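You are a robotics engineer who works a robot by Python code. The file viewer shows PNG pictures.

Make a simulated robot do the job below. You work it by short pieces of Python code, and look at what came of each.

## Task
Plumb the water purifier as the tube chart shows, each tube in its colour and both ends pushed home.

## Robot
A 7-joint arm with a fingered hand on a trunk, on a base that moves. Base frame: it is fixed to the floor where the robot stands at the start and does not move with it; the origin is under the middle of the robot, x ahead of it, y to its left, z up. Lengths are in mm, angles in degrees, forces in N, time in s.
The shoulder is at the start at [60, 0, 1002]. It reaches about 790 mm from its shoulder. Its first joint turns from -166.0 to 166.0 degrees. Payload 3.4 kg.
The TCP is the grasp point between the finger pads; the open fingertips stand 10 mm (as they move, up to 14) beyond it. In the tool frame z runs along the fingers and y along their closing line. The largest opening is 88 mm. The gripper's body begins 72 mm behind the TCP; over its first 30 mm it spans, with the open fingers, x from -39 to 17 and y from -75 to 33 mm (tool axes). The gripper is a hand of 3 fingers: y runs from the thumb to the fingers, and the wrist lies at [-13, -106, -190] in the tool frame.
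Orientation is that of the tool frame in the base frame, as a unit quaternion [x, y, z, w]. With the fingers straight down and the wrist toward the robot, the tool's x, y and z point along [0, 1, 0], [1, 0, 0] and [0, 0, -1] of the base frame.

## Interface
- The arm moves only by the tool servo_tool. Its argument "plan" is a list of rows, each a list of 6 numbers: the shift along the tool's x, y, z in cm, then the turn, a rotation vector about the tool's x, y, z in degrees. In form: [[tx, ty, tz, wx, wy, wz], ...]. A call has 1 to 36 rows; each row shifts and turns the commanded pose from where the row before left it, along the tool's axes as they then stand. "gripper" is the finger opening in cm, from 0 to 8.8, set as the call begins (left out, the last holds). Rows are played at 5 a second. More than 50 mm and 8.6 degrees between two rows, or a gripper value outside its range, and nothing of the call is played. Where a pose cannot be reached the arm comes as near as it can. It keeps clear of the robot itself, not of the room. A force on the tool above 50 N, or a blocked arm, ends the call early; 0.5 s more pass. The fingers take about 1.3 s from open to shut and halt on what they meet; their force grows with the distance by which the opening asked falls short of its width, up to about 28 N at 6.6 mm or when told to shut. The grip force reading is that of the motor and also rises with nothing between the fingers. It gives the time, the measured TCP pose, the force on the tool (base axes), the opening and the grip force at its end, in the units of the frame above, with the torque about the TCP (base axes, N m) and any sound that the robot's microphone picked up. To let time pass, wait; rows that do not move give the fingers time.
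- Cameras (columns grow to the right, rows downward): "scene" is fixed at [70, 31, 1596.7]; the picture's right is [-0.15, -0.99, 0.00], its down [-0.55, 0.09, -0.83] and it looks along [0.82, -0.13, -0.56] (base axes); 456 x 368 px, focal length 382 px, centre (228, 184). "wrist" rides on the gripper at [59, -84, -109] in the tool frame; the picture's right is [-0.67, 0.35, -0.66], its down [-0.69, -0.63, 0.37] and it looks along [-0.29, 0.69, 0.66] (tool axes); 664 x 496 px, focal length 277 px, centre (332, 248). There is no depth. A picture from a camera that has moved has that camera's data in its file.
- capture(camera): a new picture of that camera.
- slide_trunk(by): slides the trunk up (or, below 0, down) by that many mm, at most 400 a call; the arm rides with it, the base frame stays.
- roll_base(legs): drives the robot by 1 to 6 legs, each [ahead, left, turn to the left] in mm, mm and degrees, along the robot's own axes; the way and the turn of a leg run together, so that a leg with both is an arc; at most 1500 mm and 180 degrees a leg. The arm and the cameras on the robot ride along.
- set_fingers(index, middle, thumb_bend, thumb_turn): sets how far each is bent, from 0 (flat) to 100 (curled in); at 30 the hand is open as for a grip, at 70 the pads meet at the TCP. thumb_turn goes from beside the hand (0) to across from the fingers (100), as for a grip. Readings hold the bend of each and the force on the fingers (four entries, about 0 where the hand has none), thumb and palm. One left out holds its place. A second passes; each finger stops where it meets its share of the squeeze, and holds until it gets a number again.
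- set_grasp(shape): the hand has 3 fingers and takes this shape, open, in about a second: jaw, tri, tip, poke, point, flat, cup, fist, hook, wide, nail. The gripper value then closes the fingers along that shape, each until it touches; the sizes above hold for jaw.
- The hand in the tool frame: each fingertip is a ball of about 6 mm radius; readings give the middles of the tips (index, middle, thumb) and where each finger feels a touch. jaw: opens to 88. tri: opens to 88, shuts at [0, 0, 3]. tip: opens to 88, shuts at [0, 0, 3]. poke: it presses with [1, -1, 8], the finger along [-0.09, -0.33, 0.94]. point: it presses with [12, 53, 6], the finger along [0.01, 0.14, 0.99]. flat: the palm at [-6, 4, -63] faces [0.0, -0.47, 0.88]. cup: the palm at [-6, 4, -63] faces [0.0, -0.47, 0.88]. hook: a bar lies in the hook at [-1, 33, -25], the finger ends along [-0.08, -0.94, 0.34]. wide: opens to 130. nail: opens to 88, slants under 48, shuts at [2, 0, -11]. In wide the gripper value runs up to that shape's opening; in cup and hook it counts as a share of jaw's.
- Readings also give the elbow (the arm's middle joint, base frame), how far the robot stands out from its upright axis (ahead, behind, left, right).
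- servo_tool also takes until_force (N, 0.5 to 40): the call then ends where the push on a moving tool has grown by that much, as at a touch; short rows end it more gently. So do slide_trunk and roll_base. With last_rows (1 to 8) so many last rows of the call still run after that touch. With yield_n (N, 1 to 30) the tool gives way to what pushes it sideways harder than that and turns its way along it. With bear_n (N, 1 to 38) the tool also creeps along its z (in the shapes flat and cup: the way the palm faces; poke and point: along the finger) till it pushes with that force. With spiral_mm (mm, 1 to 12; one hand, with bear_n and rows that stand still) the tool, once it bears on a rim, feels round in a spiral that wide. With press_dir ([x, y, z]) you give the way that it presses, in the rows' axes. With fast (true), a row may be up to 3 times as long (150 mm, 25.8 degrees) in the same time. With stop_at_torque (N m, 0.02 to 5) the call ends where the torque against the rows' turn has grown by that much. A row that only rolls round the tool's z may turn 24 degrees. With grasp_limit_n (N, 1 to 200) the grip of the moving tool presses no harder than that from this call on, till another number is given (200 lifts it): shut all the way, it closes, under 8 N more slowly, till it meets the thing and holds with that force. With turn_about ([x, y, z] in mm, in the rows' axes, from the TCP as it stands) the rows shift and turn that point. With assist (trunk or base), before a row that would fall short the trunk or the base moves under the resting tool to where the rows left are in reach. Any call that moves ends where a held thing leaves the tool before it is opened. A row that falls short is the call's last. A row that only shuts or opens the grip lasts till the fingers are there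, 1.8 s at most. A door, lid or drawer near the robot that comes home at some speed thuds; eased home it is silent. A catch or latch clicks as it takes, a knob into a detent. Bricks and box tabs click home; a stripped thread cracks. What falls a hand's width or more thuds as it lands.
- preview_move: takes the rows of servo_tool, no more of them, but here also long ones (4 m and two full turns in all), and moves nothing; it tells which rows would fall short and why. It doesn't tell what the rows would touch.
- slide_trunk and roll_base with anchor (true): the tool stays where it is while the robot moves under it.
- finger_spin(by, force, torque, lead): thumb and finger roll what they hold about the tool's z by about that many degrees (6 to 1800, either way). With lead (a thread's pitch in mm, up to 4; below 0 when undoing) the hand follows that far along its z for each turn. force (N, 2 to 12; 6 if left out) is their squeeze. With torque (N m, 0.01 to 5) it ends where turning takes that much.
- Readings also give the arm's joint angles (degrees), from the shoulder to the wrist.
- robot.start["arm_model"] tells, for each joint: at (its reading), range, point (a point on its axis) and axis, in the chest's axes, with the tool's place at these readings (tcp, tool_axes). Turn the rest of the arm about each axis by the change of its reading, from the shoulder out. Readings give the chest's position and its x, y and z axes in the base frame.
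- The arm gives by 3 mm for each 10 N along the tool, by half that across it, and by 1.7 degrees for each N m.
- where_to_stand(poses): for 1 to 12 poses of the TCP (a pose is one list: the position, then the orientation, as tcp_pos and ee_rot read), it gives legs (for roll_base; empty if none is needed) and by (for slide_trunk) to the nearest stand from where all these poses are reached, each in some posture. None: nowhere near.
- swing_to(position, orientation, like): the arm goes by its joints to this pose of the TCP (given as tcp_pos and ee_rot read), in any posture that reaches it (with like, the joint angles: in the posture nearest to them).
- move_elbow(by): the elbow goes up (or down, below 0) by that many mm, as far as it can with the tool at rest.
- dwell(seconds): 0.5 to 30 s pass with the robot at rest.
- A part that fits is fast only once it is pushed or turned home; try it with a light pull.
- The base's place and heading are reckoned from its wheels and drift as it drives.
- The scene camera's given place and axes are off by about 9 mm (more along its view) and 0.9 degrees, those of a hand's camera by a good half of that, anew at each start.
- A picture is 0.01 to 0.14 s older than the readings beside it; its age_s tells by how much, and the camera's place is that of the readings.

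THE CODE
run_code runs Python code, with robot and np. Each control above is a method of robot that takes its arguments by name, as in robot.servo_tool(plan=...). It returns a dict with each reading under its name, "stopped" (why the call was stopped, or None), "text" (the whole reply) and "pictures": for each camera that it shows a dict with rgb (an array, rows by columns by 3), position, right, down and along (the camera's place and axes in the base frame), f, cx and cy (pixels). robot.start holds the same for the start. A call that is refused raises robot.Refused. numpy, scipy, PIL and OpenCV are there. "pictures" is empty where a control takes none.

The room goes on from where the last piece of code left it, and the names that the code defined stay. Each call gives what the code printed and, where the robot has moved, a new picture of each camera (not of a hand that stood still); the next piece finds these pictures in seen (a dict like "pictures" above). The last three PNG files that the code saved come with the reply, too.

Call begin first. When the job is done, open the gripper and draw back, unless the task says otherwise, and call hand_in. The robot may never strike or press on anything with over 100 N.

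Request:
begin()

```text
The code runs in /workdir/runs/start0.
time: 0.0
tcp_pos: [403.2, 119.0, 1056.8]
ee_rot: [0.707, 0.707, 0.0, 0.0]
force: [0.2, -0.3, 0.1]
wrist_torque: [0.02, 0.03, 0.01]
gripper_width: 87.2
finger_force: 0.0
shape: jaw
bend: [30.0, 30.0, 30.0, 97.0]
finger forces: [0.0, 0.0, 0.1, 0.0, 0.1, 0.0]
fingertips: [[5.6, 49.0, 2.4], [-8.7, 49.3, 2.8], [-0.1, -50.3, 1.6]]
joint angles: [0.1, -20.2, 18.9, 117.4, -7.3, 46.9, 23.2]
elbow: [0.8, 11.8, 1258.5]
trunk travel left (down, up): [-475.0, 115.0]
robot x, y, heading: [-1.4, -2.0, -0.1]
stands out: [467.0, 245.0, 241.0, 237.0]
chest position: [0.8, 0.7, 1000.9]
chest axes: [[1.0, 0.0, 0.0007], [0.0, 1.0, -0.0007], [-0.0007, 0.0007, 1.0]]
at 0 s; pictures: scene, wrist
```

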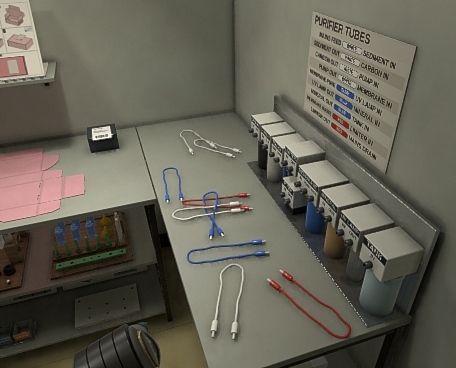

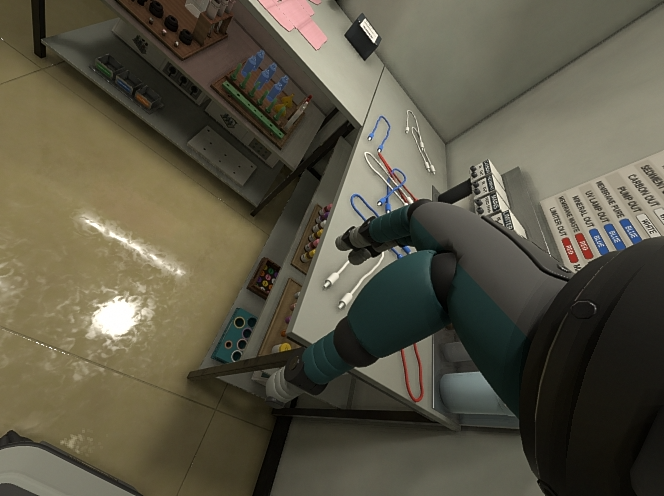

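```python
from PIL import Image
import numpy as np, cv2, json
s=robot.start
print(s.keys())
print(s['arm_model'])
for k,p in s['pictures'].items():
    print(k,{a:(b if a!='rgb' else b.shape) for a,b in p.items()})
def up(rgb,name,box=None,sc=3):
    im=Image.fromarray(np.asarray(rgb).astype(np.uint8))
    if box: im=im.crop(box)
    im=im.resize((int(im.width*sc),int(im.height*sc)),Image.LANCZOS)
    im.save(name)
up(s['pictures']['scene']['rgb'],'a.png',(130,0,456,368),4)
up(s['pictures']['scene']['rgb'],'b.png',(290,0,430,180),7)
print(s['text'])
```

```text
dict_keys(['stopped', 'text', 'time', 'tcp_pos', 'ee_rot', 'force', 'wrist_torque', 'gripper_width', 'finger_force', 'shape', 'bend', 'finger forces', 'fingertips', 'joint angles', 'elbow', 'trunk travel left (down, up)', 'robot x, y, heading', 'stands out', 'chest position', 'chest axes', 'pictures', 'arm_model'])
{'at': [0.05, -20.2, 18.92, 117.36, -7.34, 46.92, 23.15], 'range': [[-164.0, 164.0], [-84.0, 118.0], [-147.0, 147.0], [2.0, 147.0], [-164.0, 164.0], [-115.0, 115.0], [-172.0, 172.0]], 'point': [[60.6, -0.6, -153.2], [60.7, -0.7, 0.3], [33.8, -0.7, 73.6], [1.4, 10.3, 255.9], [99.1, 43.9, 275.5], [299.1, 104.6, 245.6], [341.2, 104.6, 189.6]], 'axis': [[-0.0007, 0.0007, -1.0], [0.0009, 1.0, 0.0007], [-0.3446, -0.0003, 0.9387], [-0.3036, 0.9463, -0.1111], [0.9473, 0.2873, -0.1418], [-0.3141, 0.9196, -0.2358], [0.6013, 0.0006, -0.799]], 'slides': [False, False, False, False, False, False, False], 'tcp': [404.9, 117.4, 55.7], 'tool_axes': [[0.0, 1.0, 0.0007], [1.0, 0.0, -0.0006], [-0.0006, 0.0007, -1.0]]}
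scene {'position': array([  70. ,   31. , 1596.7]), 'right': array([-0.1537, -0.9881,  0.    ]), 'down': array([-0.5532,  0.0861, -0.8286]), 'along': array([ 0.8187, -0.1274, -0.5599]), 'f': 382.3, 'cx': 228.0, 'cy': 184.0, 'age_s': 0.018, 'rgb': (368, 456, 3)}
wrist {'position': array([ 320.1,  177.1, 1167.9]), 'right': array([ 0.349 , -0.6703,  0.6549]), 'down': array([-0.6302, -0.6851, -0.3654]), 'along': array([ 0.6935, -0.2852, -0.6615]), 'f': 277.2, 'cx': 332.0, 'cy': 248.0, 'age_s': 0.045, 'rgb': (496, 664, 3)}
time: 0.0
tcp_pos: [403.2, 119.0, 1056.8]
ee_rot: [0.707, 0.707, 0.0, 0.0]
force: [0.2, -0.3, 0.1]
wrist_torque: [0.02, 0.03, 0.01]
gripper_width: 87.2
finger_force: 0.0
shape: jaw
bend: [30.0, 30.0, 30.0, 97.0]
finger forces: [0.0, 0.0, 0.1, 0.0, 0.1, 0.0]
fingertips: [[5.6, 49.0, 2.4], [-8.7, 49.3, 2.8], [-0.1, -50.3, 1.6]]
joint angles: [0.1, -20.2, 18.9, 117.4, -7.3, 46.9, 23.2]
elbow: [0.8, 11.8, 1258.5]
trunk travel left (down, up): [-475.0, 115.0]
robot x, y, heading: [-1.4, -2.0, -0.1]
stands out: [467.0, 245.0, 241.0, 237.0]
chest position: [0.8, 0.7, 1000.9]
chest axes: [[1.0, 0.0, 0.0007], [0.0, 1.0, -0.0007], [-0.0007, 0.0007, 1.0]]
at 0 s; pictures: a.png, b.png
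```

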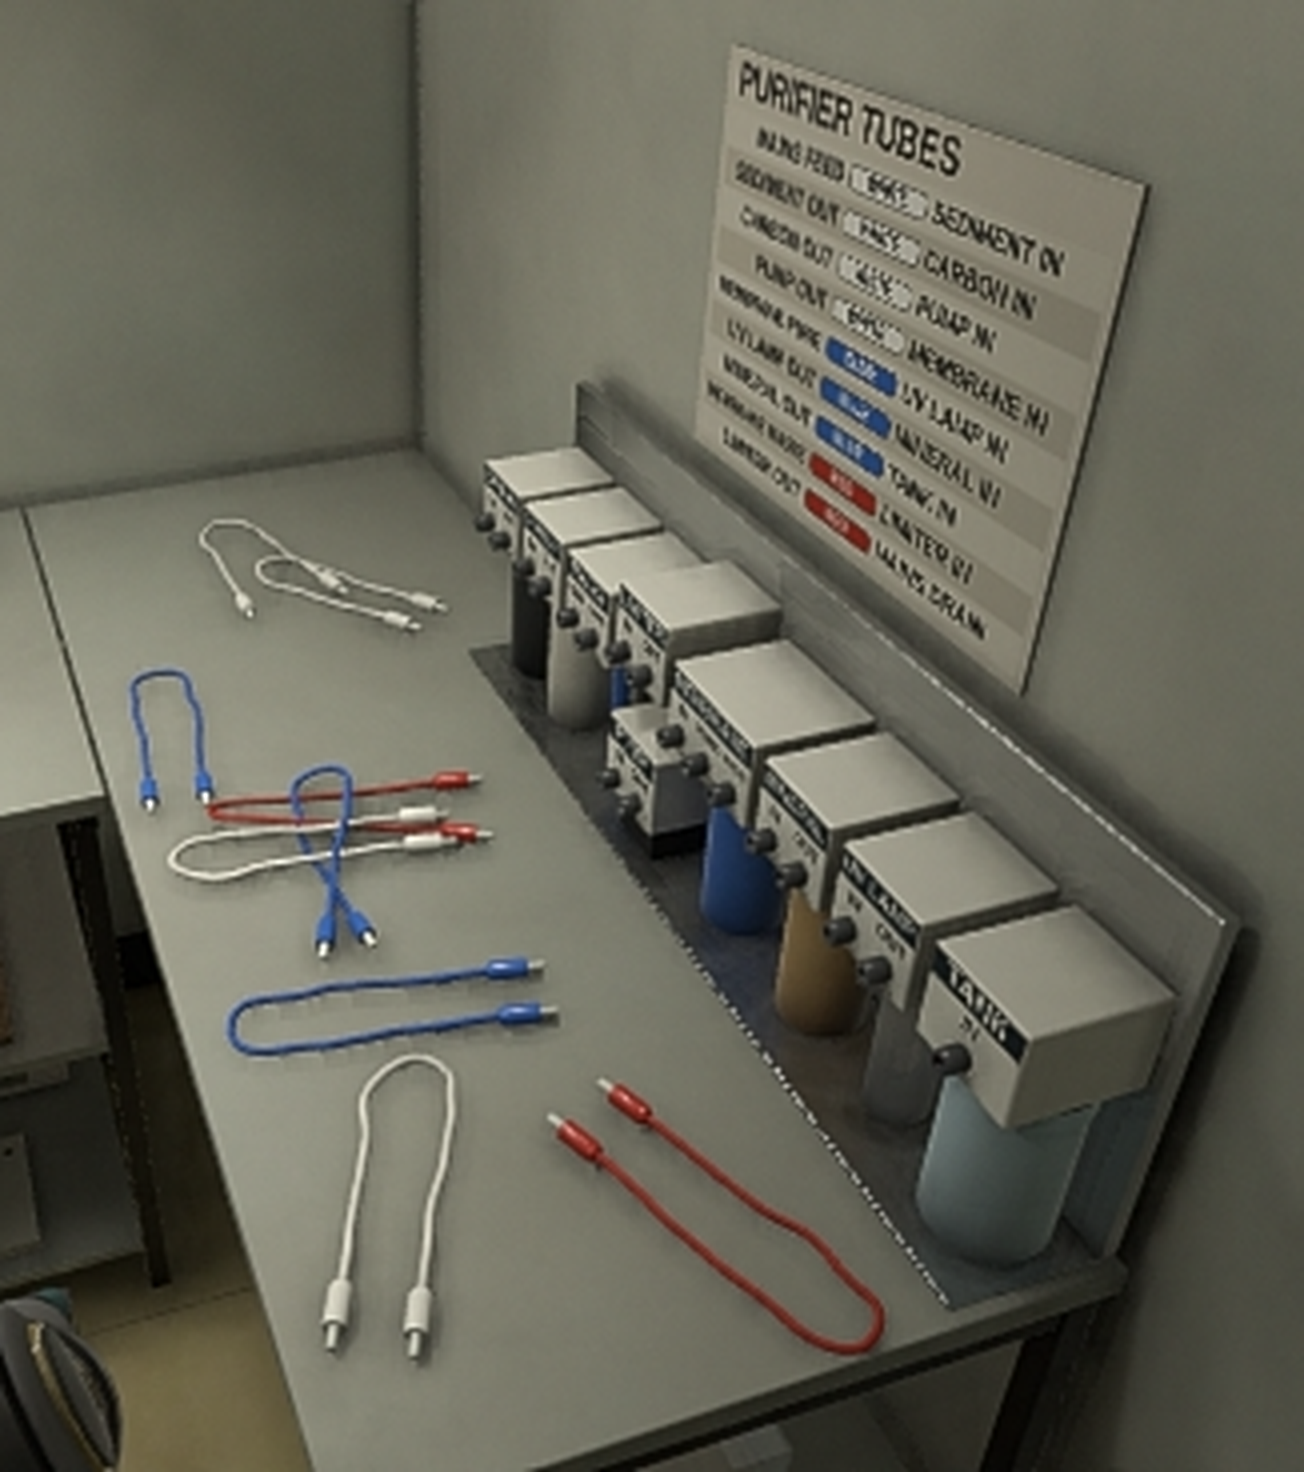

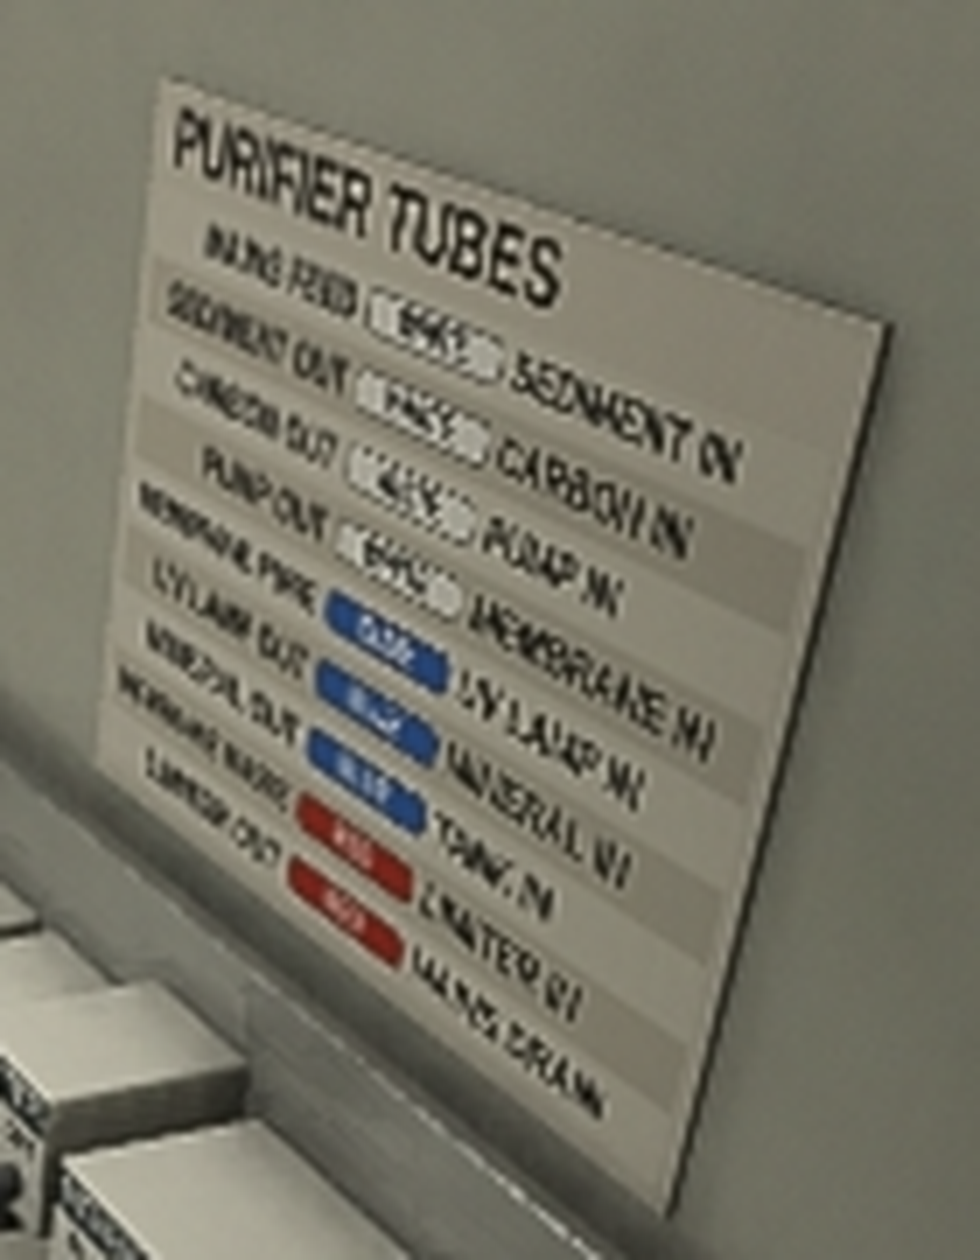

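```python
from scipy.spatial.transform import Rotation as Rot
np.set_printoptions(precision=1,suppress=True,linewidth=160)
def ray(p,u,v):
    d=np.array(p['along'])+np.array(p['right'])*(u-p['cx'])/p['f']+np.array(p['down'])*(v-p['cy'])/p['f']
    return np.array(p['position'],float),d/np.linalg.norm(d)
def onz(p,u,v,z):
    o,d=ray(p,u,v); return o+d*(z-o[2])/d[2]
def proj(p,X):
    d=np.array(X,float)-p['position']; z=d@p['along']
    return np.array([p['cx']+p['f']*(d@p['right'])/z,p['cy']+p['f']*(d@p['down'])/z])
def tri(obs):
    A=np.zeros((3,3));b=np.zeros(3)
    R=[ray(*o) for o in obs]
    for o,d in R:
        M=np.eye(3)-np.outer(d,d);A+=M;b+=M@o
    X=np.linalg.solve(A,b)
    return X,[round(float(np.linalg.norm(np.cross(X-o,d))),1) for o,d in R]
S0=s['pictures']['scene'];W0=s['pictures']['wrist']
print(tri([(S0,213,337),(W0,326,287)]))
print(tri([(S0,233.5,339),(W0,341,307)]))
print(tri([(S0,135,127),(W0,385,66)]))
print(tri([(S0,234,112),(W0,446,143)]))
print(tri([(S0,343,338),(W0,416,401)]))
up(W0['rgb'],'a.png',(300,60,664,440),3.5)
```

```text
(array([627.8, -16.9, 783.5]), [6.5, 6.5])
(array([616.7, -64.8, 783. ]), [7.5, 7.5])
(array([1803.8,  219.6,  792. ]), [3.8, 3.8])
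(array([1939.9, -284.6,  781.3]), [8.6, 8.6])
(array([ 578.1, -326.3,  779.6]), [4.7, 4.7])
at 0 s; pictures: a.png
```

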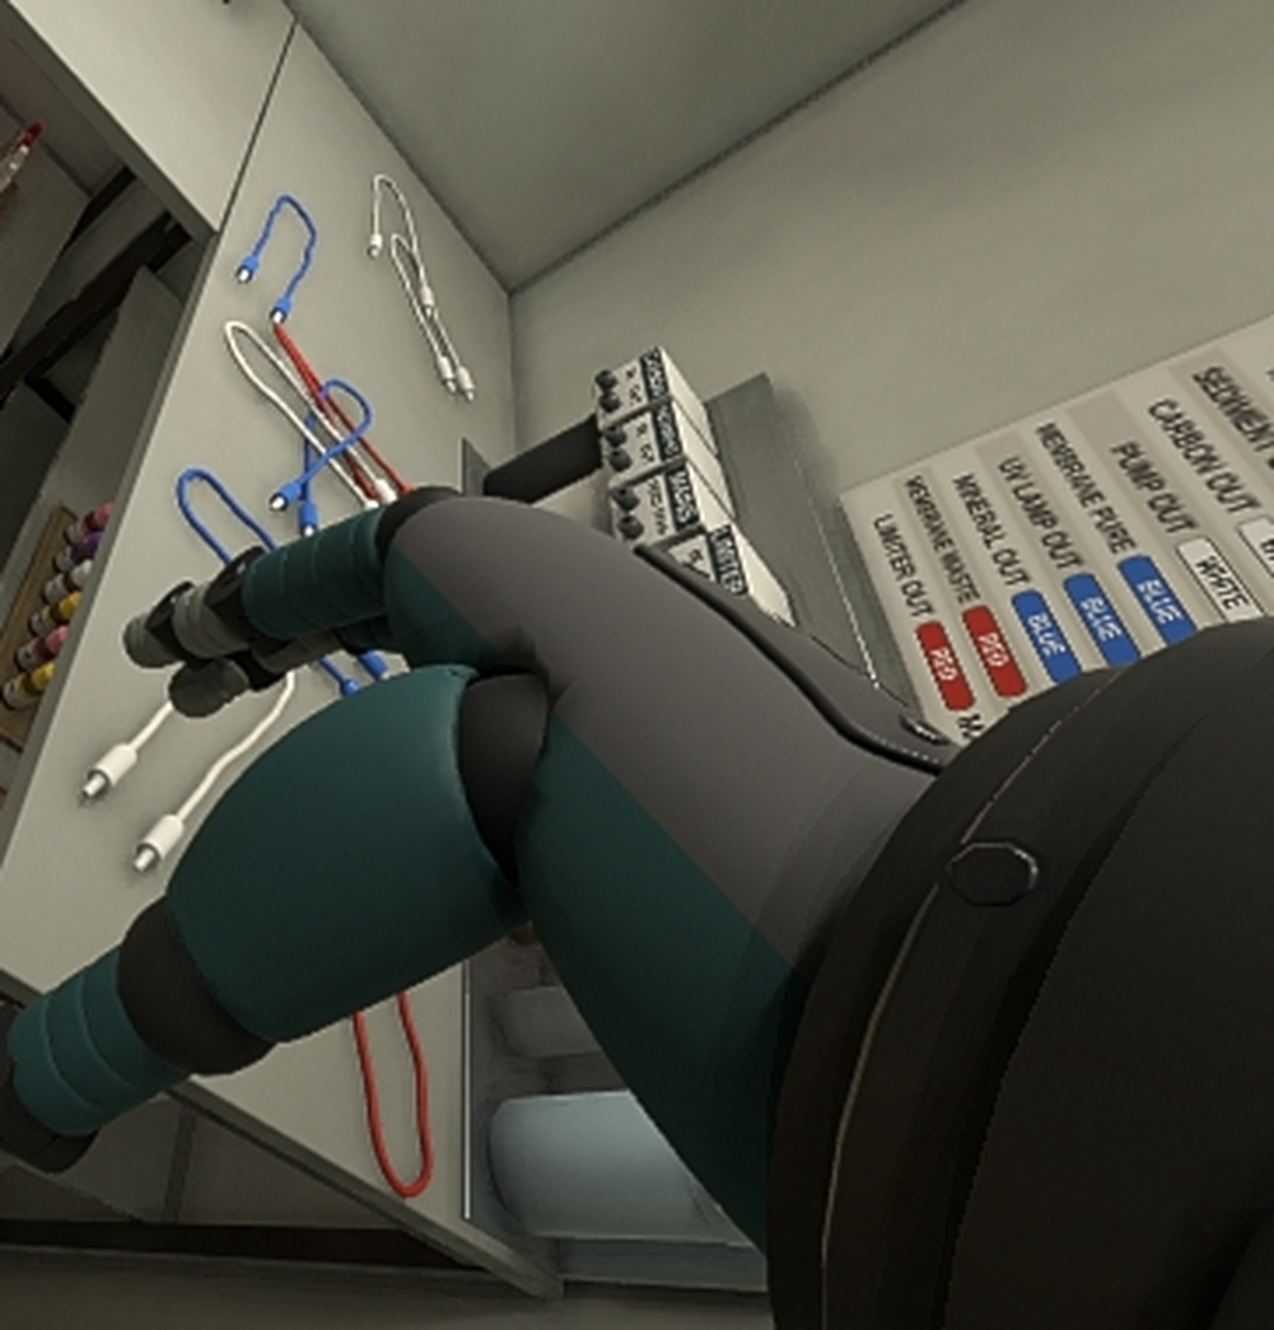

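```python
for n,(u,v) in dict(front_near=(208,366),front_mid=(156,200),back_left=(135,127),corner=(234,112),near_right=(410,317),near_edge=(265,366),tray_near=(368,327),tray_far=(248,162),left_bench=(0,228),left_bench2=(155,198)).items():
    print(n,onz(S0,u,v,778))
def topview(p,x0,x1,y0,y1,z,sc=1.0):
    # image: up = +x, left = +y
    H=int((x1-x0)*sc);W=int((y1-y0)*sc)
    xs=x1-np.arange(H)/sc; ys=y1-np.arange(W)/sc
    X,Y=np.meshgrid(xs,ys,indexing='ij')
    D=np.stack([X,Y,np.full_like(X,z)],-1)-p['position']
    zz=D@p['along']; u=p['cx']+p['f']*(D@p['right'])/zz; v=p['cy']+p['f']*(D@p['down'])/zz
    u[zz<=0]=-1
    im=cv2.remap(np.asarray(p['rgb']).astype(np.uint8),u.astype(np.float32),v.astype(np.float32),cv2.INTER_CUBIC)
    for x in range(int(np.ceil(x0/100))*100,int(x1),100):
        r=int((x1-x)*sc); cv2.line(im,(0,r),(12,r),(255,255,0),1); cv2.putText(im,str(x),(14,r+4),0,0.4,(255,255,0),1)
    for y in range(int(np.ceil(y0/100))*100,int(y1),100):
        c=int((y1-y)*sc); cv2.line(im,(c,0),(c,12),(255,255,0),1); cv2.putText(im,str(y),(c-12,24),0,0.4,(255,255,0),1)
    return im
Image.fromarray(topview(S0,400,2000,-600,900,778,0.7)).save('a.png')
```

```text
front_near [553.3   1.2 778. ]
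front_mid [1205.3  116.8  778. ]
back_left [1831.   218.9  778. ]
corner [1936.  -291.6  778. ]
near_right [ 603.9 -517.1  778. ]
near_edge [ 533.6 -125.2  778. ]
tray_near [ 592.8 -399.2  778. ]
tray_far [1416.6 -263.2  778. ]
left_bench [1127.9  620.5  778. ]
left_bench2 [1218.2  120.4  778. ]
at 0 s; pictures: a.png
```

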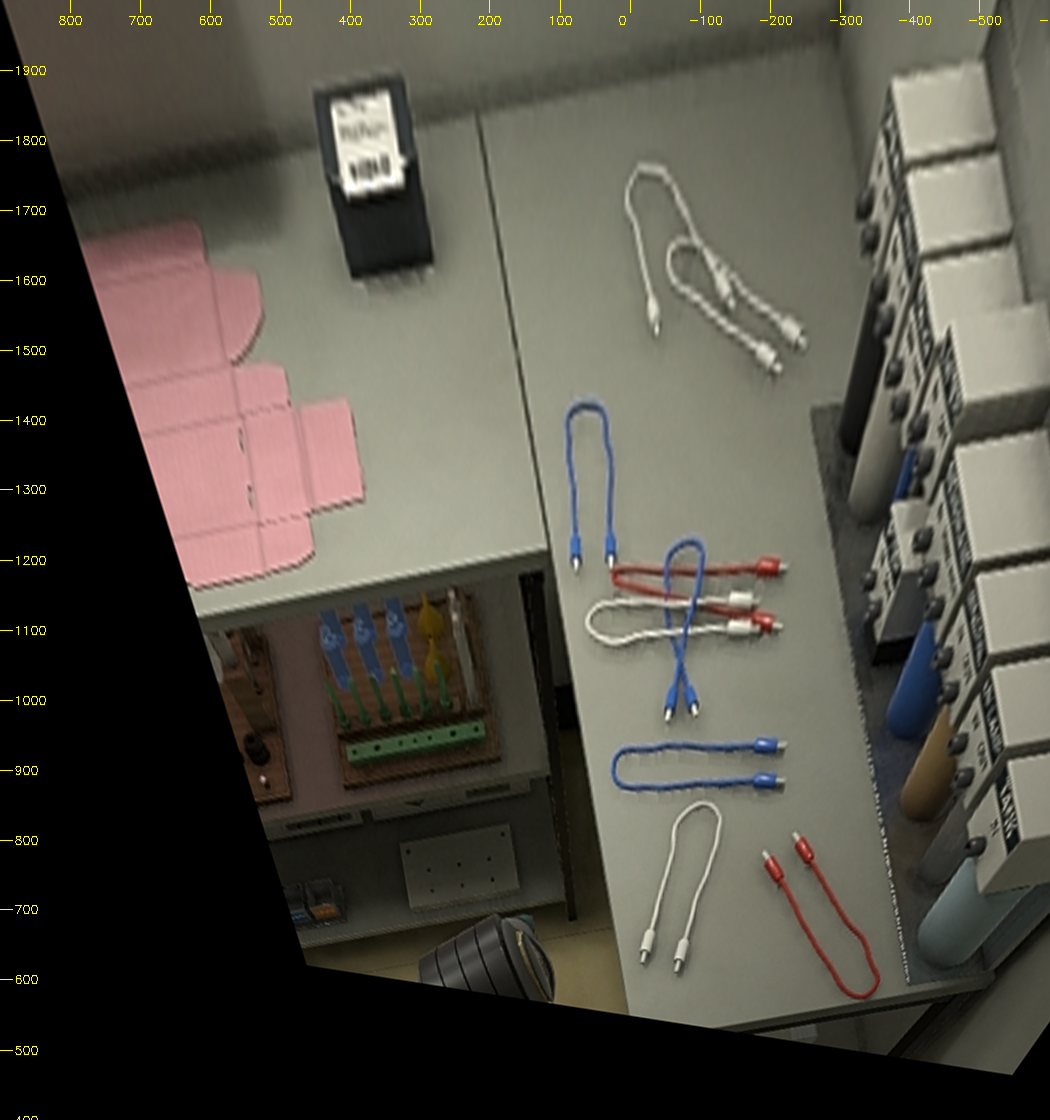

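```python
r=robot.roll_base(legs=[[250,420,0],[380,0,0],[0,0,-78]])
print(r['text'])
```

```text
time: 8.2
tcp_pos: [819.7, 41.2, 1056.6]
ee_rot: [0.996, 0.092, -0.001, 0.001]
force: [0.4, 0.5, 0.4]
wrist_torque: [0.04, 0.01, 0.02]
gripper_width: 87.3
finger_force: 0.0
shape: jaw
bend: [30.0, 30.0, 30.0, 97.0]
finger forces: [0.0, 0.0, 0.1, 0.0, 0.0, 0.0]
fingertips: [[5.6, 49.0, 2.4], [-8.7, 49.3, 2.8], [-0.1, -50.3, 1.6]]
joint angles: [0.1, -20.2, 18.9, 117.4, -7.4, 46.8, 23.2]
elbow: [639.5, 422.1, 1259.2]
trunk travel left (down, up): [-475.0, 115.0]
robot x, y, heading: [630.0, 415.8, -79.1]
stands out: [467.0, 279.0, 278.0, 276.0]
chest position: [629.4, 417.2, 1002.5]
chest axes: [[0.1838, -0.983, 0.0007], [0.983, 0.1838, -0.0007], [0.0006, 0.0008, 1.0]]
at 8 s; pictures: scene, wrist
```

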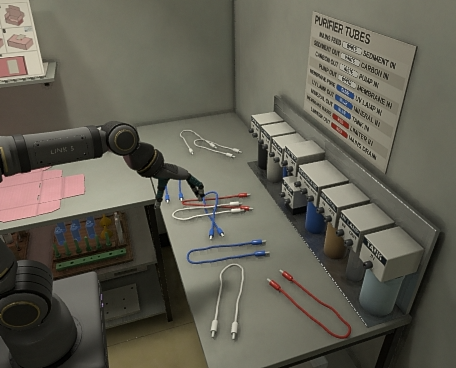

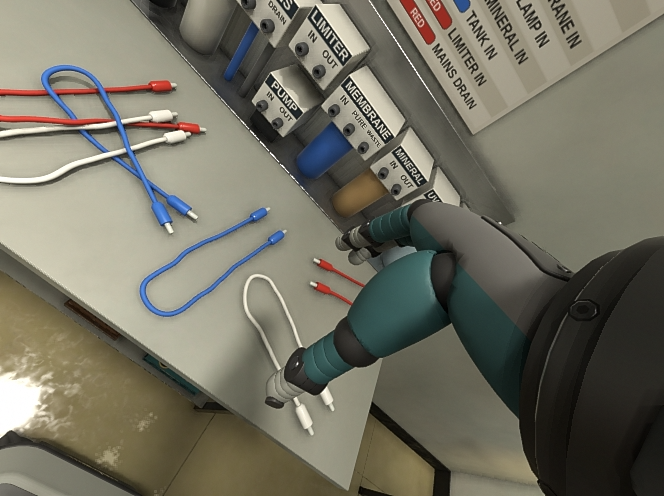

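```python
W1=seen['wrist'];S1=seen['scene']
for uv in [(0,243),(175,366),(348,487),(379,362)]:
    print(uv,onz(W1,*uv,778))
print(tri([(S0,213,337),(W1,312,434)]),tri([(S0,233.5,339),(W1,332,409)]))
print({k:v for k,v in W1.items() if k!='rgb'})
AM=s['arm_model']
Q0=np.array(AM['at']);PT=np.array(AM['point']);AX=np.array(AM['axis']);AX/=np.linalg.norm(AX,axis=1)[:,None]
RNG=np.array(AM['range'])
T0=np.eye(4);T0[:3,:3]=Rot.from_matrix(np.array(AM['tool_axes']).T).as_matrix();T0[:3,3]=AM['tcp']
def fk(q,allj=False):
    T=np.eye(4);pts=[];axs=[]
    for i in range(7):
        pts.append(T[:3,:3]@PT[i]+T[:3,3]);axs.append(T[:3,:3]@AX[i])
        R=Rot.from_rotvec(AX[i]*np.radians(q[i]-Q0[i])).as_matrix()
        E=np.eye(4);E[:3,:3]=R;E[:3,3]=PT[i]-R@PT[i]
        T=T@E
    T=T@T0
    return (T,np.array(pts),np.array(axs)) if allj else T
def chestT(r):
    T=np.eye(4);T[:3,:3]=Rot.from_matrix(np.array(r['chest axes']).T).as_matrix();T[:3,3]=r['chest position'];return T
def toolT(r):
    T=np.eye(4);T[:3,:3]=Rot.from_quat(r['ee_rot']).as_matrix();T[:3,3]=r['tcp_pos'];return T
print(chestT(r)@fk(r['joint angles']));print(toolT(r))
print(r['tcp_pos'],r['ee_rot'],type(r['ee_rot']))
T=toolT(r)
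np.set_printoptions(precision=4,suppress=True,linewidth=160)
print(T[:3,:3].T@(W1['position']-T[:3,3]), T[:3,:3].T@np.array([W1['right'],W1['down'],W1['along']]).T)
T=toolT(s)
print(T[:3,:3].T@(W0['position']-T[:3,3]), T[:3,:3].T@np.array([W0['right'],W0['down'],W0['along']]).T)
up(W1['rgb'],'a.png',(150,0,500,250),4)
import os; print(os.listdir('.'))
```

```text
(0, 243) [1017.6   84.5  778. ]
(175, 366) [812.7  49.1 778. ]
(348, 487) [502.8  -5.  778. ]
(379, 362) [ 541.1 -205.2  778. ]
(array([612.3, -14.3, 793.4]), [3.7, 3.7]) (array([600.3, -61.6, 792.1]), [3.4, 3.4])
{'position': array([ 862.4,  135.3, 1167. ]), 'right': array([-0.6, -0.5,  0.7]), 'down': array([-0.8,  0.5, -0.4]), 'along': array([-0.2, -0.7, -0.7]), 'f': 277.2, 'cx': 332.0, 'cy': 248.0, 'age_s': 0.045}
[[   1.     0.2    0.   818.9]
 [   0.2   -1.    -0.    40.3]
 [   0.     0.    -1.  1058.4]
 [   0.     0.     0.     1. ]]
[[   1.     0.2   -0.   819.7]
 [   0.2   -1.    -0.    41.2]
 [  -0.     0.    -1.  1056.6]
 [   0.     0.     0.     1. ]]
[819.7, 41.2, 1056.6] [0.996, 0.092, -0.001, 0.001] <class 'list'>
[  58.974   -84.4865 -110.6814] [[-0.6711 -0.6851 -0.2831]
 [ 0.3493 -0.6291  0.6943]
 [-0.6537  0.3672  0.6617]]
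[  58.1  -83.1 -111.1] [[-0.6703 -0.6851 -0.2852]
 [ 0.349  -0.6302  0.6935]
 [-0.6549  0.3654  0.6615]]
['now.json', '.link', '.new', 'a.png', '.mark', '.shown', 'printed.txt', 'pics', 'b.png']
at 8 s; pictures: a.png
```

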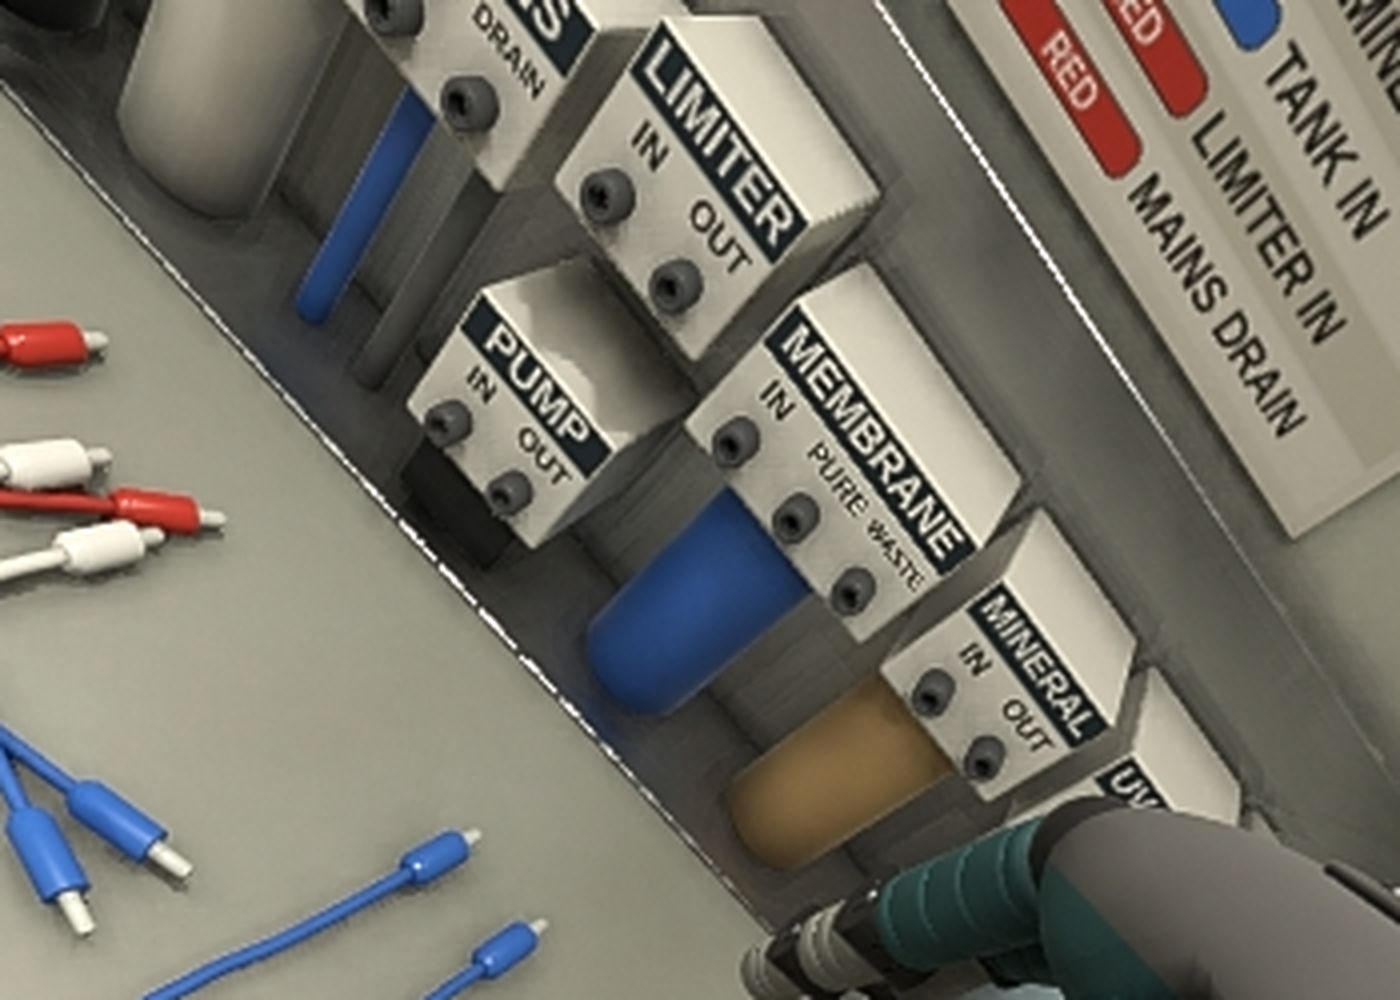

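```python
ang=np.radians(9.9)
EA=np.array([np.cos(ang),np.sin(ang),0]);EN=np.array([-np.sin(ang),np.cos(ang),0]);EZ=np.array([0,0,1.])
RB=np.array([EA,EN,EZ]).T;OB=np.array([1218,119.5,0.])
def toB(X): return (np.array(X,float)-OB)@RB
def toW(X): return np.array(X,float)@RB.T+OB
def base_to(a,n,hd=-80.1):
    x,y,h=r['robot x, y, heading'];t=toW([a,n,0]);d=t[:2]-[x,y];c,sn=np.cos(np.radians(h)),np.sin(np.radians(h))
    return [float(d[0]*c+d[1]*sn),float(-d[0]*sn+d[1]*c),float(hd-h)]
leg=base_to(-400,320);print(leg)
r=robot.roll_base(legs=[leg]);print(r['text'])
```

```text
[75.2102620250538, 127.00843530497832, -1.0]
time: 9.8
tcp_pos: [953.5, -11.9, 1057.5]
ee_rot: [0.996, 0.084, -0.001, 0.001]
force: [-0.2, -0.6, 0.3]
wrist_torque: [0.02, -0.02, 0.01]
gripper_width: 87.3
finger_force: 0.0
shape: jaw
bend: [30.0, 30.0, 30.0, 97.0]
finger forces: [0.1, 0.0, 0.0, 0.0, 0.0, 0.0]
fingertips: [[5.6, 49.0, 2.4], [-8.7, 49.3, 2.8], [-0.1, -50.3, 1.6]]
joint angles: [0.1, -20.2, 19.0, 117.4, -7.4, 46.9, 23.2]
elbow: [780.2, 370.5, 1258.5]
trunk travel left (down, up): [-475.0, 115.0]
robot x, y, heading: [765.4, 364.0, -80.1]
stands out: [467.0, 270.0, 279.0, 267.0]
chest position: [770.1, 365.9, 1001.1]
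chest axes: [[0.1667, -0.986, 0.0006], [0.986, 0.1667, -0.0009], [0.0008, 0.0007, 1.0]]
at 10 s; pictures: scene, wrist
```

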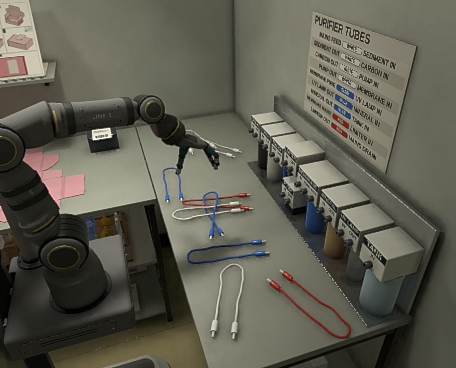

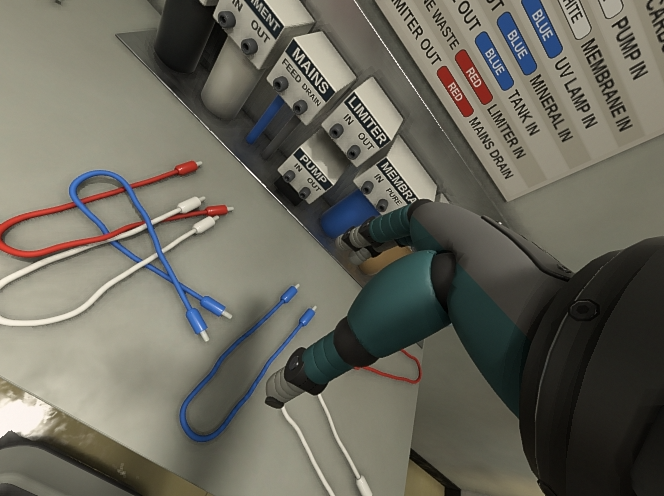

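```python
np.set_printoptions(precision=1,suppress=True,linewidth=160)
class G: pass
g=G();g.r=r;g.log=[];g.views=[]
def curB():
    T=toolT(g.r);return toB(T[:3,3]),RB.T@T[:3,:3]
def rows_between(p0,R0,p1,R1,mm=30,deg=7):
    rv=Rot.from_matrix(R0.T@R1).as_rotvec()
    n=max(1,int(np.ceil(max(np.linalg.norm(p1-p0)/mm,np.degrees(np.linalg.norm(rv))/deg))))
    rows=[];R=R0
    dR=Rot.from_rotvec(rv/n).as_matrix()
    for i in range(n):
        rows.append([float(x) for x in list(R.T@(p1-p0)/n/10)+list(np.degrees(rv/n))]);R=R@dR
    return rows
def brief(r=None):
    r=r or g.r;p,R=curB()
    print('t',r['time'],'B',p,'F',np.array(r['force'])@RB,'w',r['gripper_width'],'ff',r['finger_force'],'q',np.array(r['joint angles']).round(0),'STOP:'+str(r['stopped']) if r['stopped'] else '')
def servo(rows,**k):
    g.r=robot.servo_tool(plan=rows,**k);return g.r
def goto(p,R=None,mm=30,deg=7,quiet=False,hold=0,**k):
    p0,R0=curB();R=R0 if R is None else R
    rows=rows_between(p0,R0,np.array(p,float),R,mm,deg)+[[0]*6]*hold
    for i in range(0,len(rows),36):
        servo(rows[i:i+36],**k)
        if g.r['stopped']: break
    p1,R1=curB()
    e=np.linalg.norm(p1-p);er=np.degrees(Rot.from_matrix(R1.T@R).magnitude())
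    if not quiet or e>4 or er>2 or g.r['stopped']: brief();print('   err',p1-p,round(er,2))
    return g.r
def unit(v): v=np.array(v,float);return v/np.linalg.norm(v)
def handR(d,th,sg=1,roll=0):
    d=unit(d);upv=unit(EZ-d*d[2]);t=np.radians(th)
    z=-np.cos(t)*upv+np.sin(t)*d;x=sg*(np.cos(t)*d+np.sin(t)*upv);y=np.cross(z,x)
    return Rot.from_rotvec(d*np.radians(roll)).as_matrix()@np.array([x,y,z]).T
def prev(p,R):
    p0,R0=curB()
    rows=rows_between(p0,R0,np.array(p,float),R,60,15)
    return robot.preview_move(plan=rows)['text']
DIN=np.array([0,-1.,0])
print(curB())
print(handR(DIN,45))
print(prev([-400,-230,1000],handR(DIN,45)))
print(prev([-400,-400,920],handR(DIN,45)))
print(prev([100,-400,920],handR(DIN,45)))
print(prev([100,-400,920],handR(DIN,45,-1)))
def toBpic(p):
    q=dict(p);q['position']=toB(p['position'])
    for k in('right','down','along'): q[k]=np.array(p[k])@RB
    return q
W2=toBpic(seen['wrist']);W1b=toBpic(W1);SB=toBpic(S0)
print(tri([(W1b,150+607/4,195/4),(W2,336,131)]),tri([(W1b,150+447/4,422/4),(W2,289,177)]),tri([(W1b,150+733/4,440/4),(W2,366,188)]))
```

```text
(array([-283.2,  -84. , 1057.5]), array([[ 1., -0., -0.],
       [-0., -1., -0.],
       [-0.,  0., -1.]]))
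[[ 0.  -1.   0. ]
 [-0.7  0.  -0.7]
 [ 0.7  0.  -0.7]]
every row is in reach
fingertips at the last pose, as now bent (base frame): [[815.0, -190.0, 1002.0], [813.0, -181.0, 991.0], [912.0, -169.0, 999.0]]
every row is in reach
fingertips at the last pose, as now bent (base frame): [[844.0, -357.0, 921.0], [842.0, -349.0, 911.0], [941.0, -336.0, 919.0]]
would fall short: row 6, 7, 8, 9 (row 6: the arm is stretched; short by 19.0 mm and 4.0 degrees; no clear posture reaches the last pose from here; it does with the base 212.0 mm ahead and 212.0 to the left; with assist the robot looks for a place from which the rows are in reach)
fingertips at the last pose, as now bent (base frame): [[1337.0, -272.0, 922.0], [1334.0, -263.0, 912.0], [1434.0, -251.0, 919.0]]
would fall short: row 8, 9 (row 8: the arm is stretched; short by 50.0 mm and 9.0 degrees; no clear posture reaches the last pose from here; it does with the base 200.0 mm ahead and 0.0 to the left; with assist the robot looks for a place from which the rows are in reach)
fingertips at the last pose, as now bent (base frame): [[1433.0, -248.0, 915.0], [1435.0, -258.0, 924.0], [1335.0, -268.0, 919.0]]
(array([-230. , -364.1,  979.7]), [0.8, 0.8]) (array([-230.5, -359.8,  866.7]), [0.3, 0.3]) (array([-318.8, -362.1,  959.6]), [1.1, 1.1])
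at 10 s; pictures: scene, wrist
```

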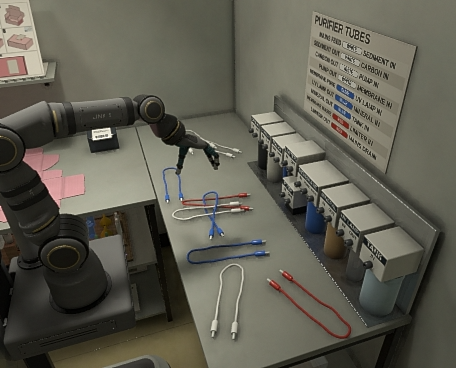

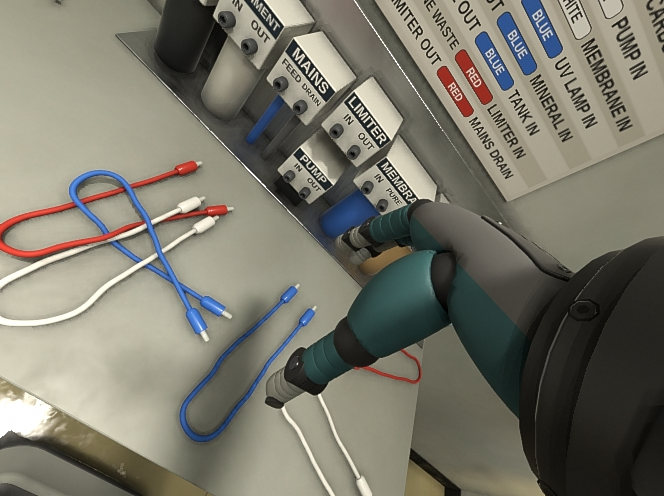

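```python
def snap(tag=None):
    c=robot.capture(camera='wrist');p=toBpic(c['pictures']['wrist']);p['tool']=curB();p['tag']=tag;p['q']=g.r['joint angles'];p['base']=g.r['robot x, y, heading']
    g.views.append(p);return p
Rin=handR(DIN,45)
goto([-400,-200,1020],Rin)
ims=[]
for a in (-700,-560,-420,-280,-140,-40):
    goto([a,-220,990],Rin)
    ims.append(snap('sv%d'%a)['rgb'])
def sheet(ims,name,cols=2):
    h=max(i.shape[0] for i in ims);w=max(i.shape[1] for i in ims);n=len(ims);rows=(n+cols-1)//cols
    out=np.zeros((rows*h,cols*w,3),np.uint8)
    for k,i in enumerate(ims): out[k//cols*h:k//cols*h+i.shape[0],k%cols*w:k%cols*w+i.shape[1]]=i
    Image.fromarray(out).save(name)
sheet(ims,'a.png')
```

```text
t 13.4 B [-399.2 -199.8 1019. ] F [ 0.7 -0.3 -0.3] w 87.3 ff 0.1 q [ 82. -29.  88. 116. -28.  37. 138.] 
   err [ 0.8  0.2 -1. ] 0.21
t 16.8 B [-700.6 -219.6  990.5] F [-0.3  0.2  0.7] w 87.3 ff 0.1 q [165. -23. 127. 105.  11.   7.  70.] 
   err [-0.6  0.4  0.5] 0.24
t 18.2 B [-563.2 -218.9  991.8] F [-0.3  0.9  0.9] w 87.3 ff 0.1 q [116. -35.  92. 117.  15.  12.  86.] 
   err [-3.2  1.1  1.8] 0.35
t 20.6 B [-419.  -219.8  989.8] F [ 0.4 -0.1 -0.2] w 87.3 ff 0.1 q [ 95. -55.  85. 115.  24.  29.  98.] 
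   err [ 1.   0.2 -0.2] 0.53
t 22.5 B [-279.7 -221.1  989.4] F [-0.9  0.4 -0.7] w 87.3 ff 0.0 q [ 88. -68.  86. 100.  25.  50. 114.] 
   err [ 0.3 -1.1 -0.6] 0.4
t 24.1 B [-141.8 -218.1  987.8] F [ 0.9 -0.3  0.2] w 87.3 ff 0.0 q [ 93. -72.  92.  70.  21.  71. 129.] 
   err [-1.8  1.9 -2.2] 0.14
t 25.4 B [ -54.5 -219.9  990.1] F [-1.1 -0.3  0.4] w 87.3 ff 0.0 q [120. -76. 105.  13.  16.  99. 143.] 
   err [-14.5   0.1   0.1] 0.14
at 25 s; pictures: scene, wrist, a.png
```

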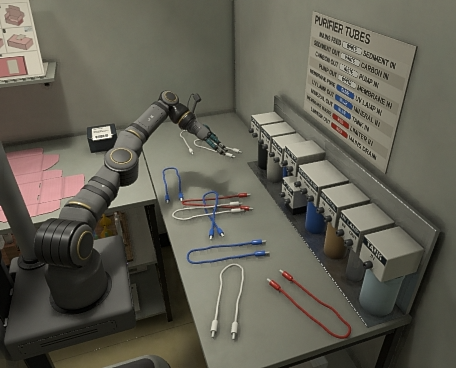

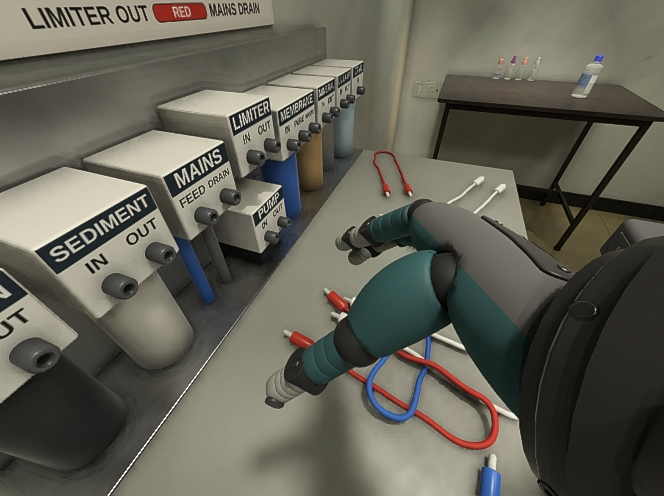

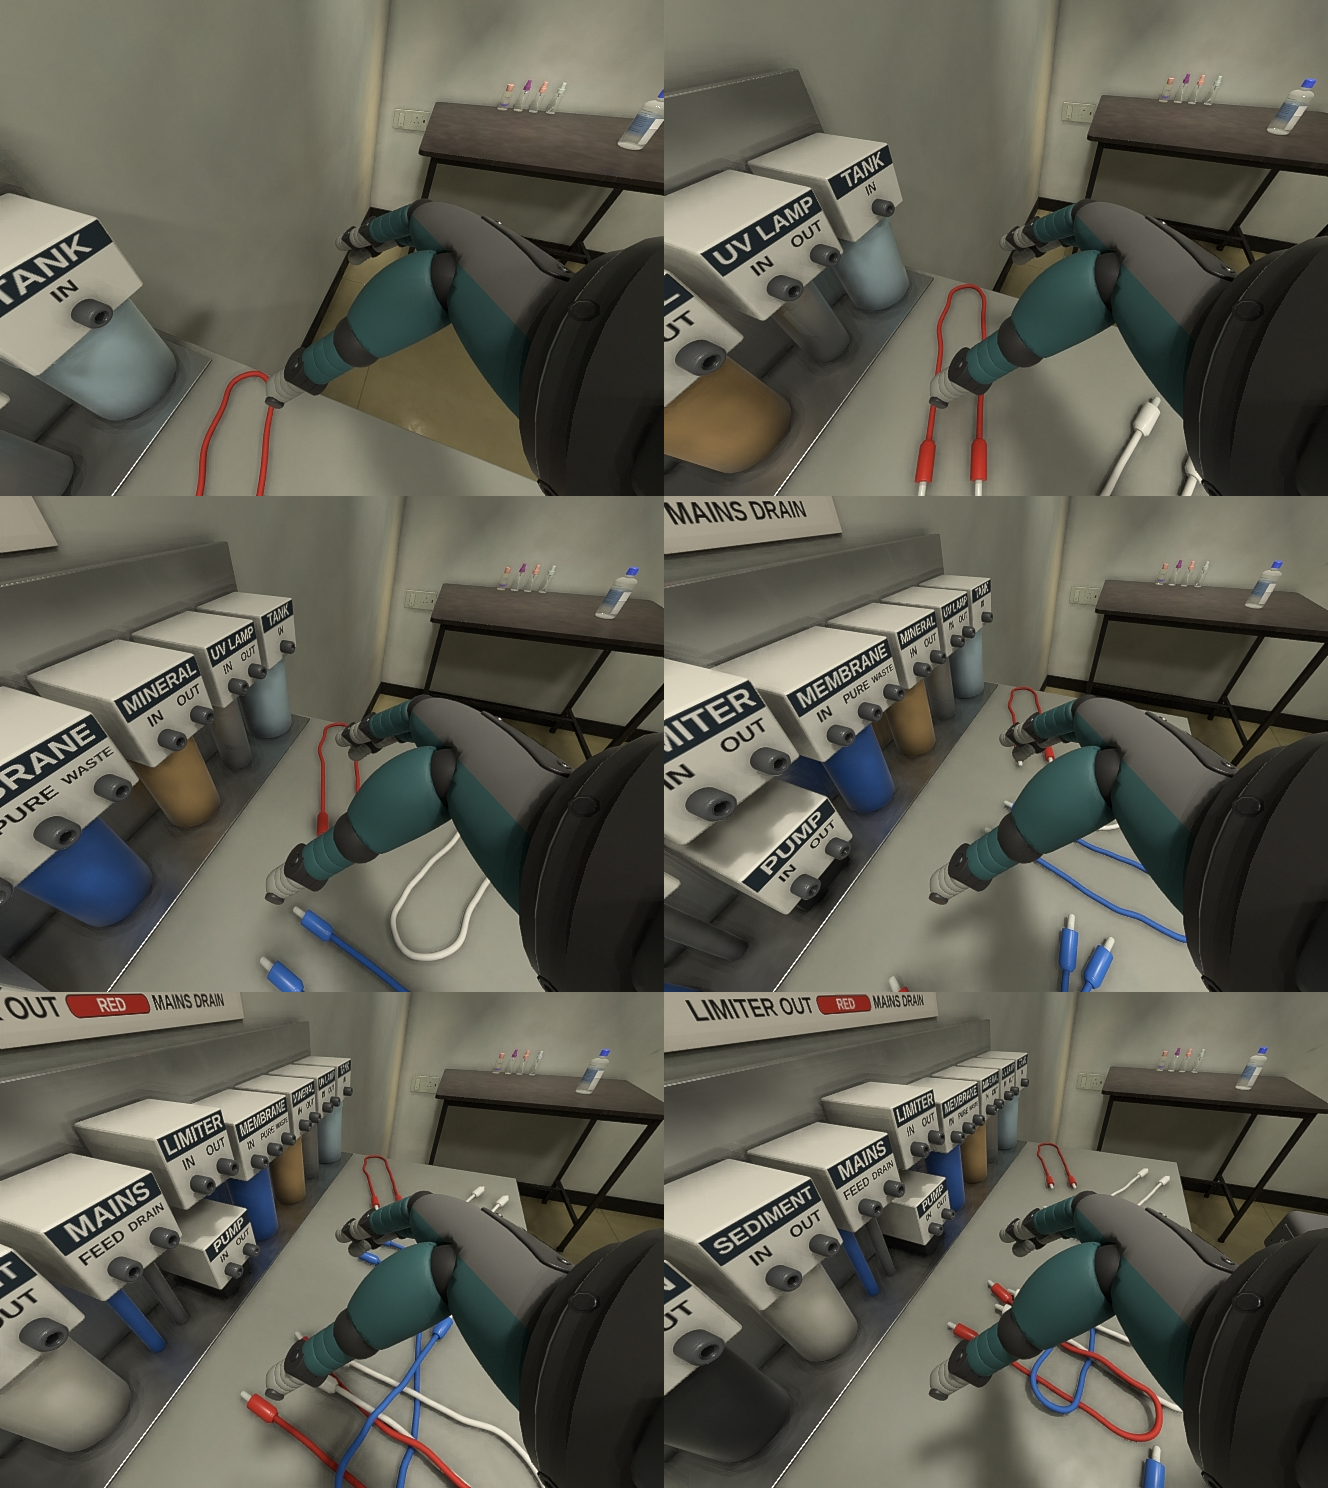

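```python
Rdown=np.array([[1,0,0],[0,-1,0],[0,0,-1.]]).T
def rz(a): return Rot.from_euler('z',a,degrees=True).as_matrix()
def rx(a): return Rot.from_euler('x',a,degrees=True).as_matrix()
def ry(a): return Rot.from_euler('y',a,degrees=True).as_matrix()
goto([-200,-200,1000],Rin,quiet=True)
ims=[]
for a,yaw,z in ((-20,35,920),(-130,15,900),(-300,15,900),(-480,10,900),(-650,0,900)):
    goto([a,-250,z],rz(yaw)@rx(-20)@Rdown,hold=2)
    ims.append(snap('fv%d'%a)['rgb'])
goto([-400,-220,1100],rz(10)@rx(-55)@Rdown,hold=2)
ims.append(snap('chart')['rgb'])
sheet(ims,'a.png')
```

```text
t 31.7 B [ -21.6 -250.   919.7] F [0.5 0.9 0. ] w 87.3 ff 0.2 q [118. -43. 143.  82. -95. -15. 114.] 
   err [-1.6 -0.  -0.3] 0.33
t 33.2 B [-129.7 -250.3  901.4] F [ 0.1 -0.5  0.8] w 87.3 ff 0.1 q [103. -44. 121. 101. -67. -11. 103.] 
   err [ 0.3 -0.3  1.4] 0.19
t 35.0 B [-299.5 -249.1  898.6] F [0.1 0.3 0. ] w 87.3 ff 0.1 q [111. -45. 106. 117. -55. -39.  81.] 
   err [ 0.5  0.9 -1.4] 0.19
t 37.5 B [-478.6 -248.9  900.6] F [0.5 0.8 0.3] w 87.3 ff 0.1 q [139. -47. 106. 113. -61. -57.  76.] 
   err [1.4 1.1 0.6] 0.42
t 39.6 B [-651.  -250.7  900.8] F [ 0.   0.8 -0.2] w 87.3 ff 0.1 q [164. -78.  91.  95. -45. -80.  94.] 
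   err [-1.  -0.7  0.8] 0.25
t 43.0 B [-400.9 -220.6 1099.2] F [-1.5 -0.8  0.2] w 87.3 ff 0.1 q [106. -63.  71. 132. -29. -71.  84.] 
   err [-0.9 -0.6 -0.8] 0.23
at 43 s; pictures: scene, wrist, a.png
```

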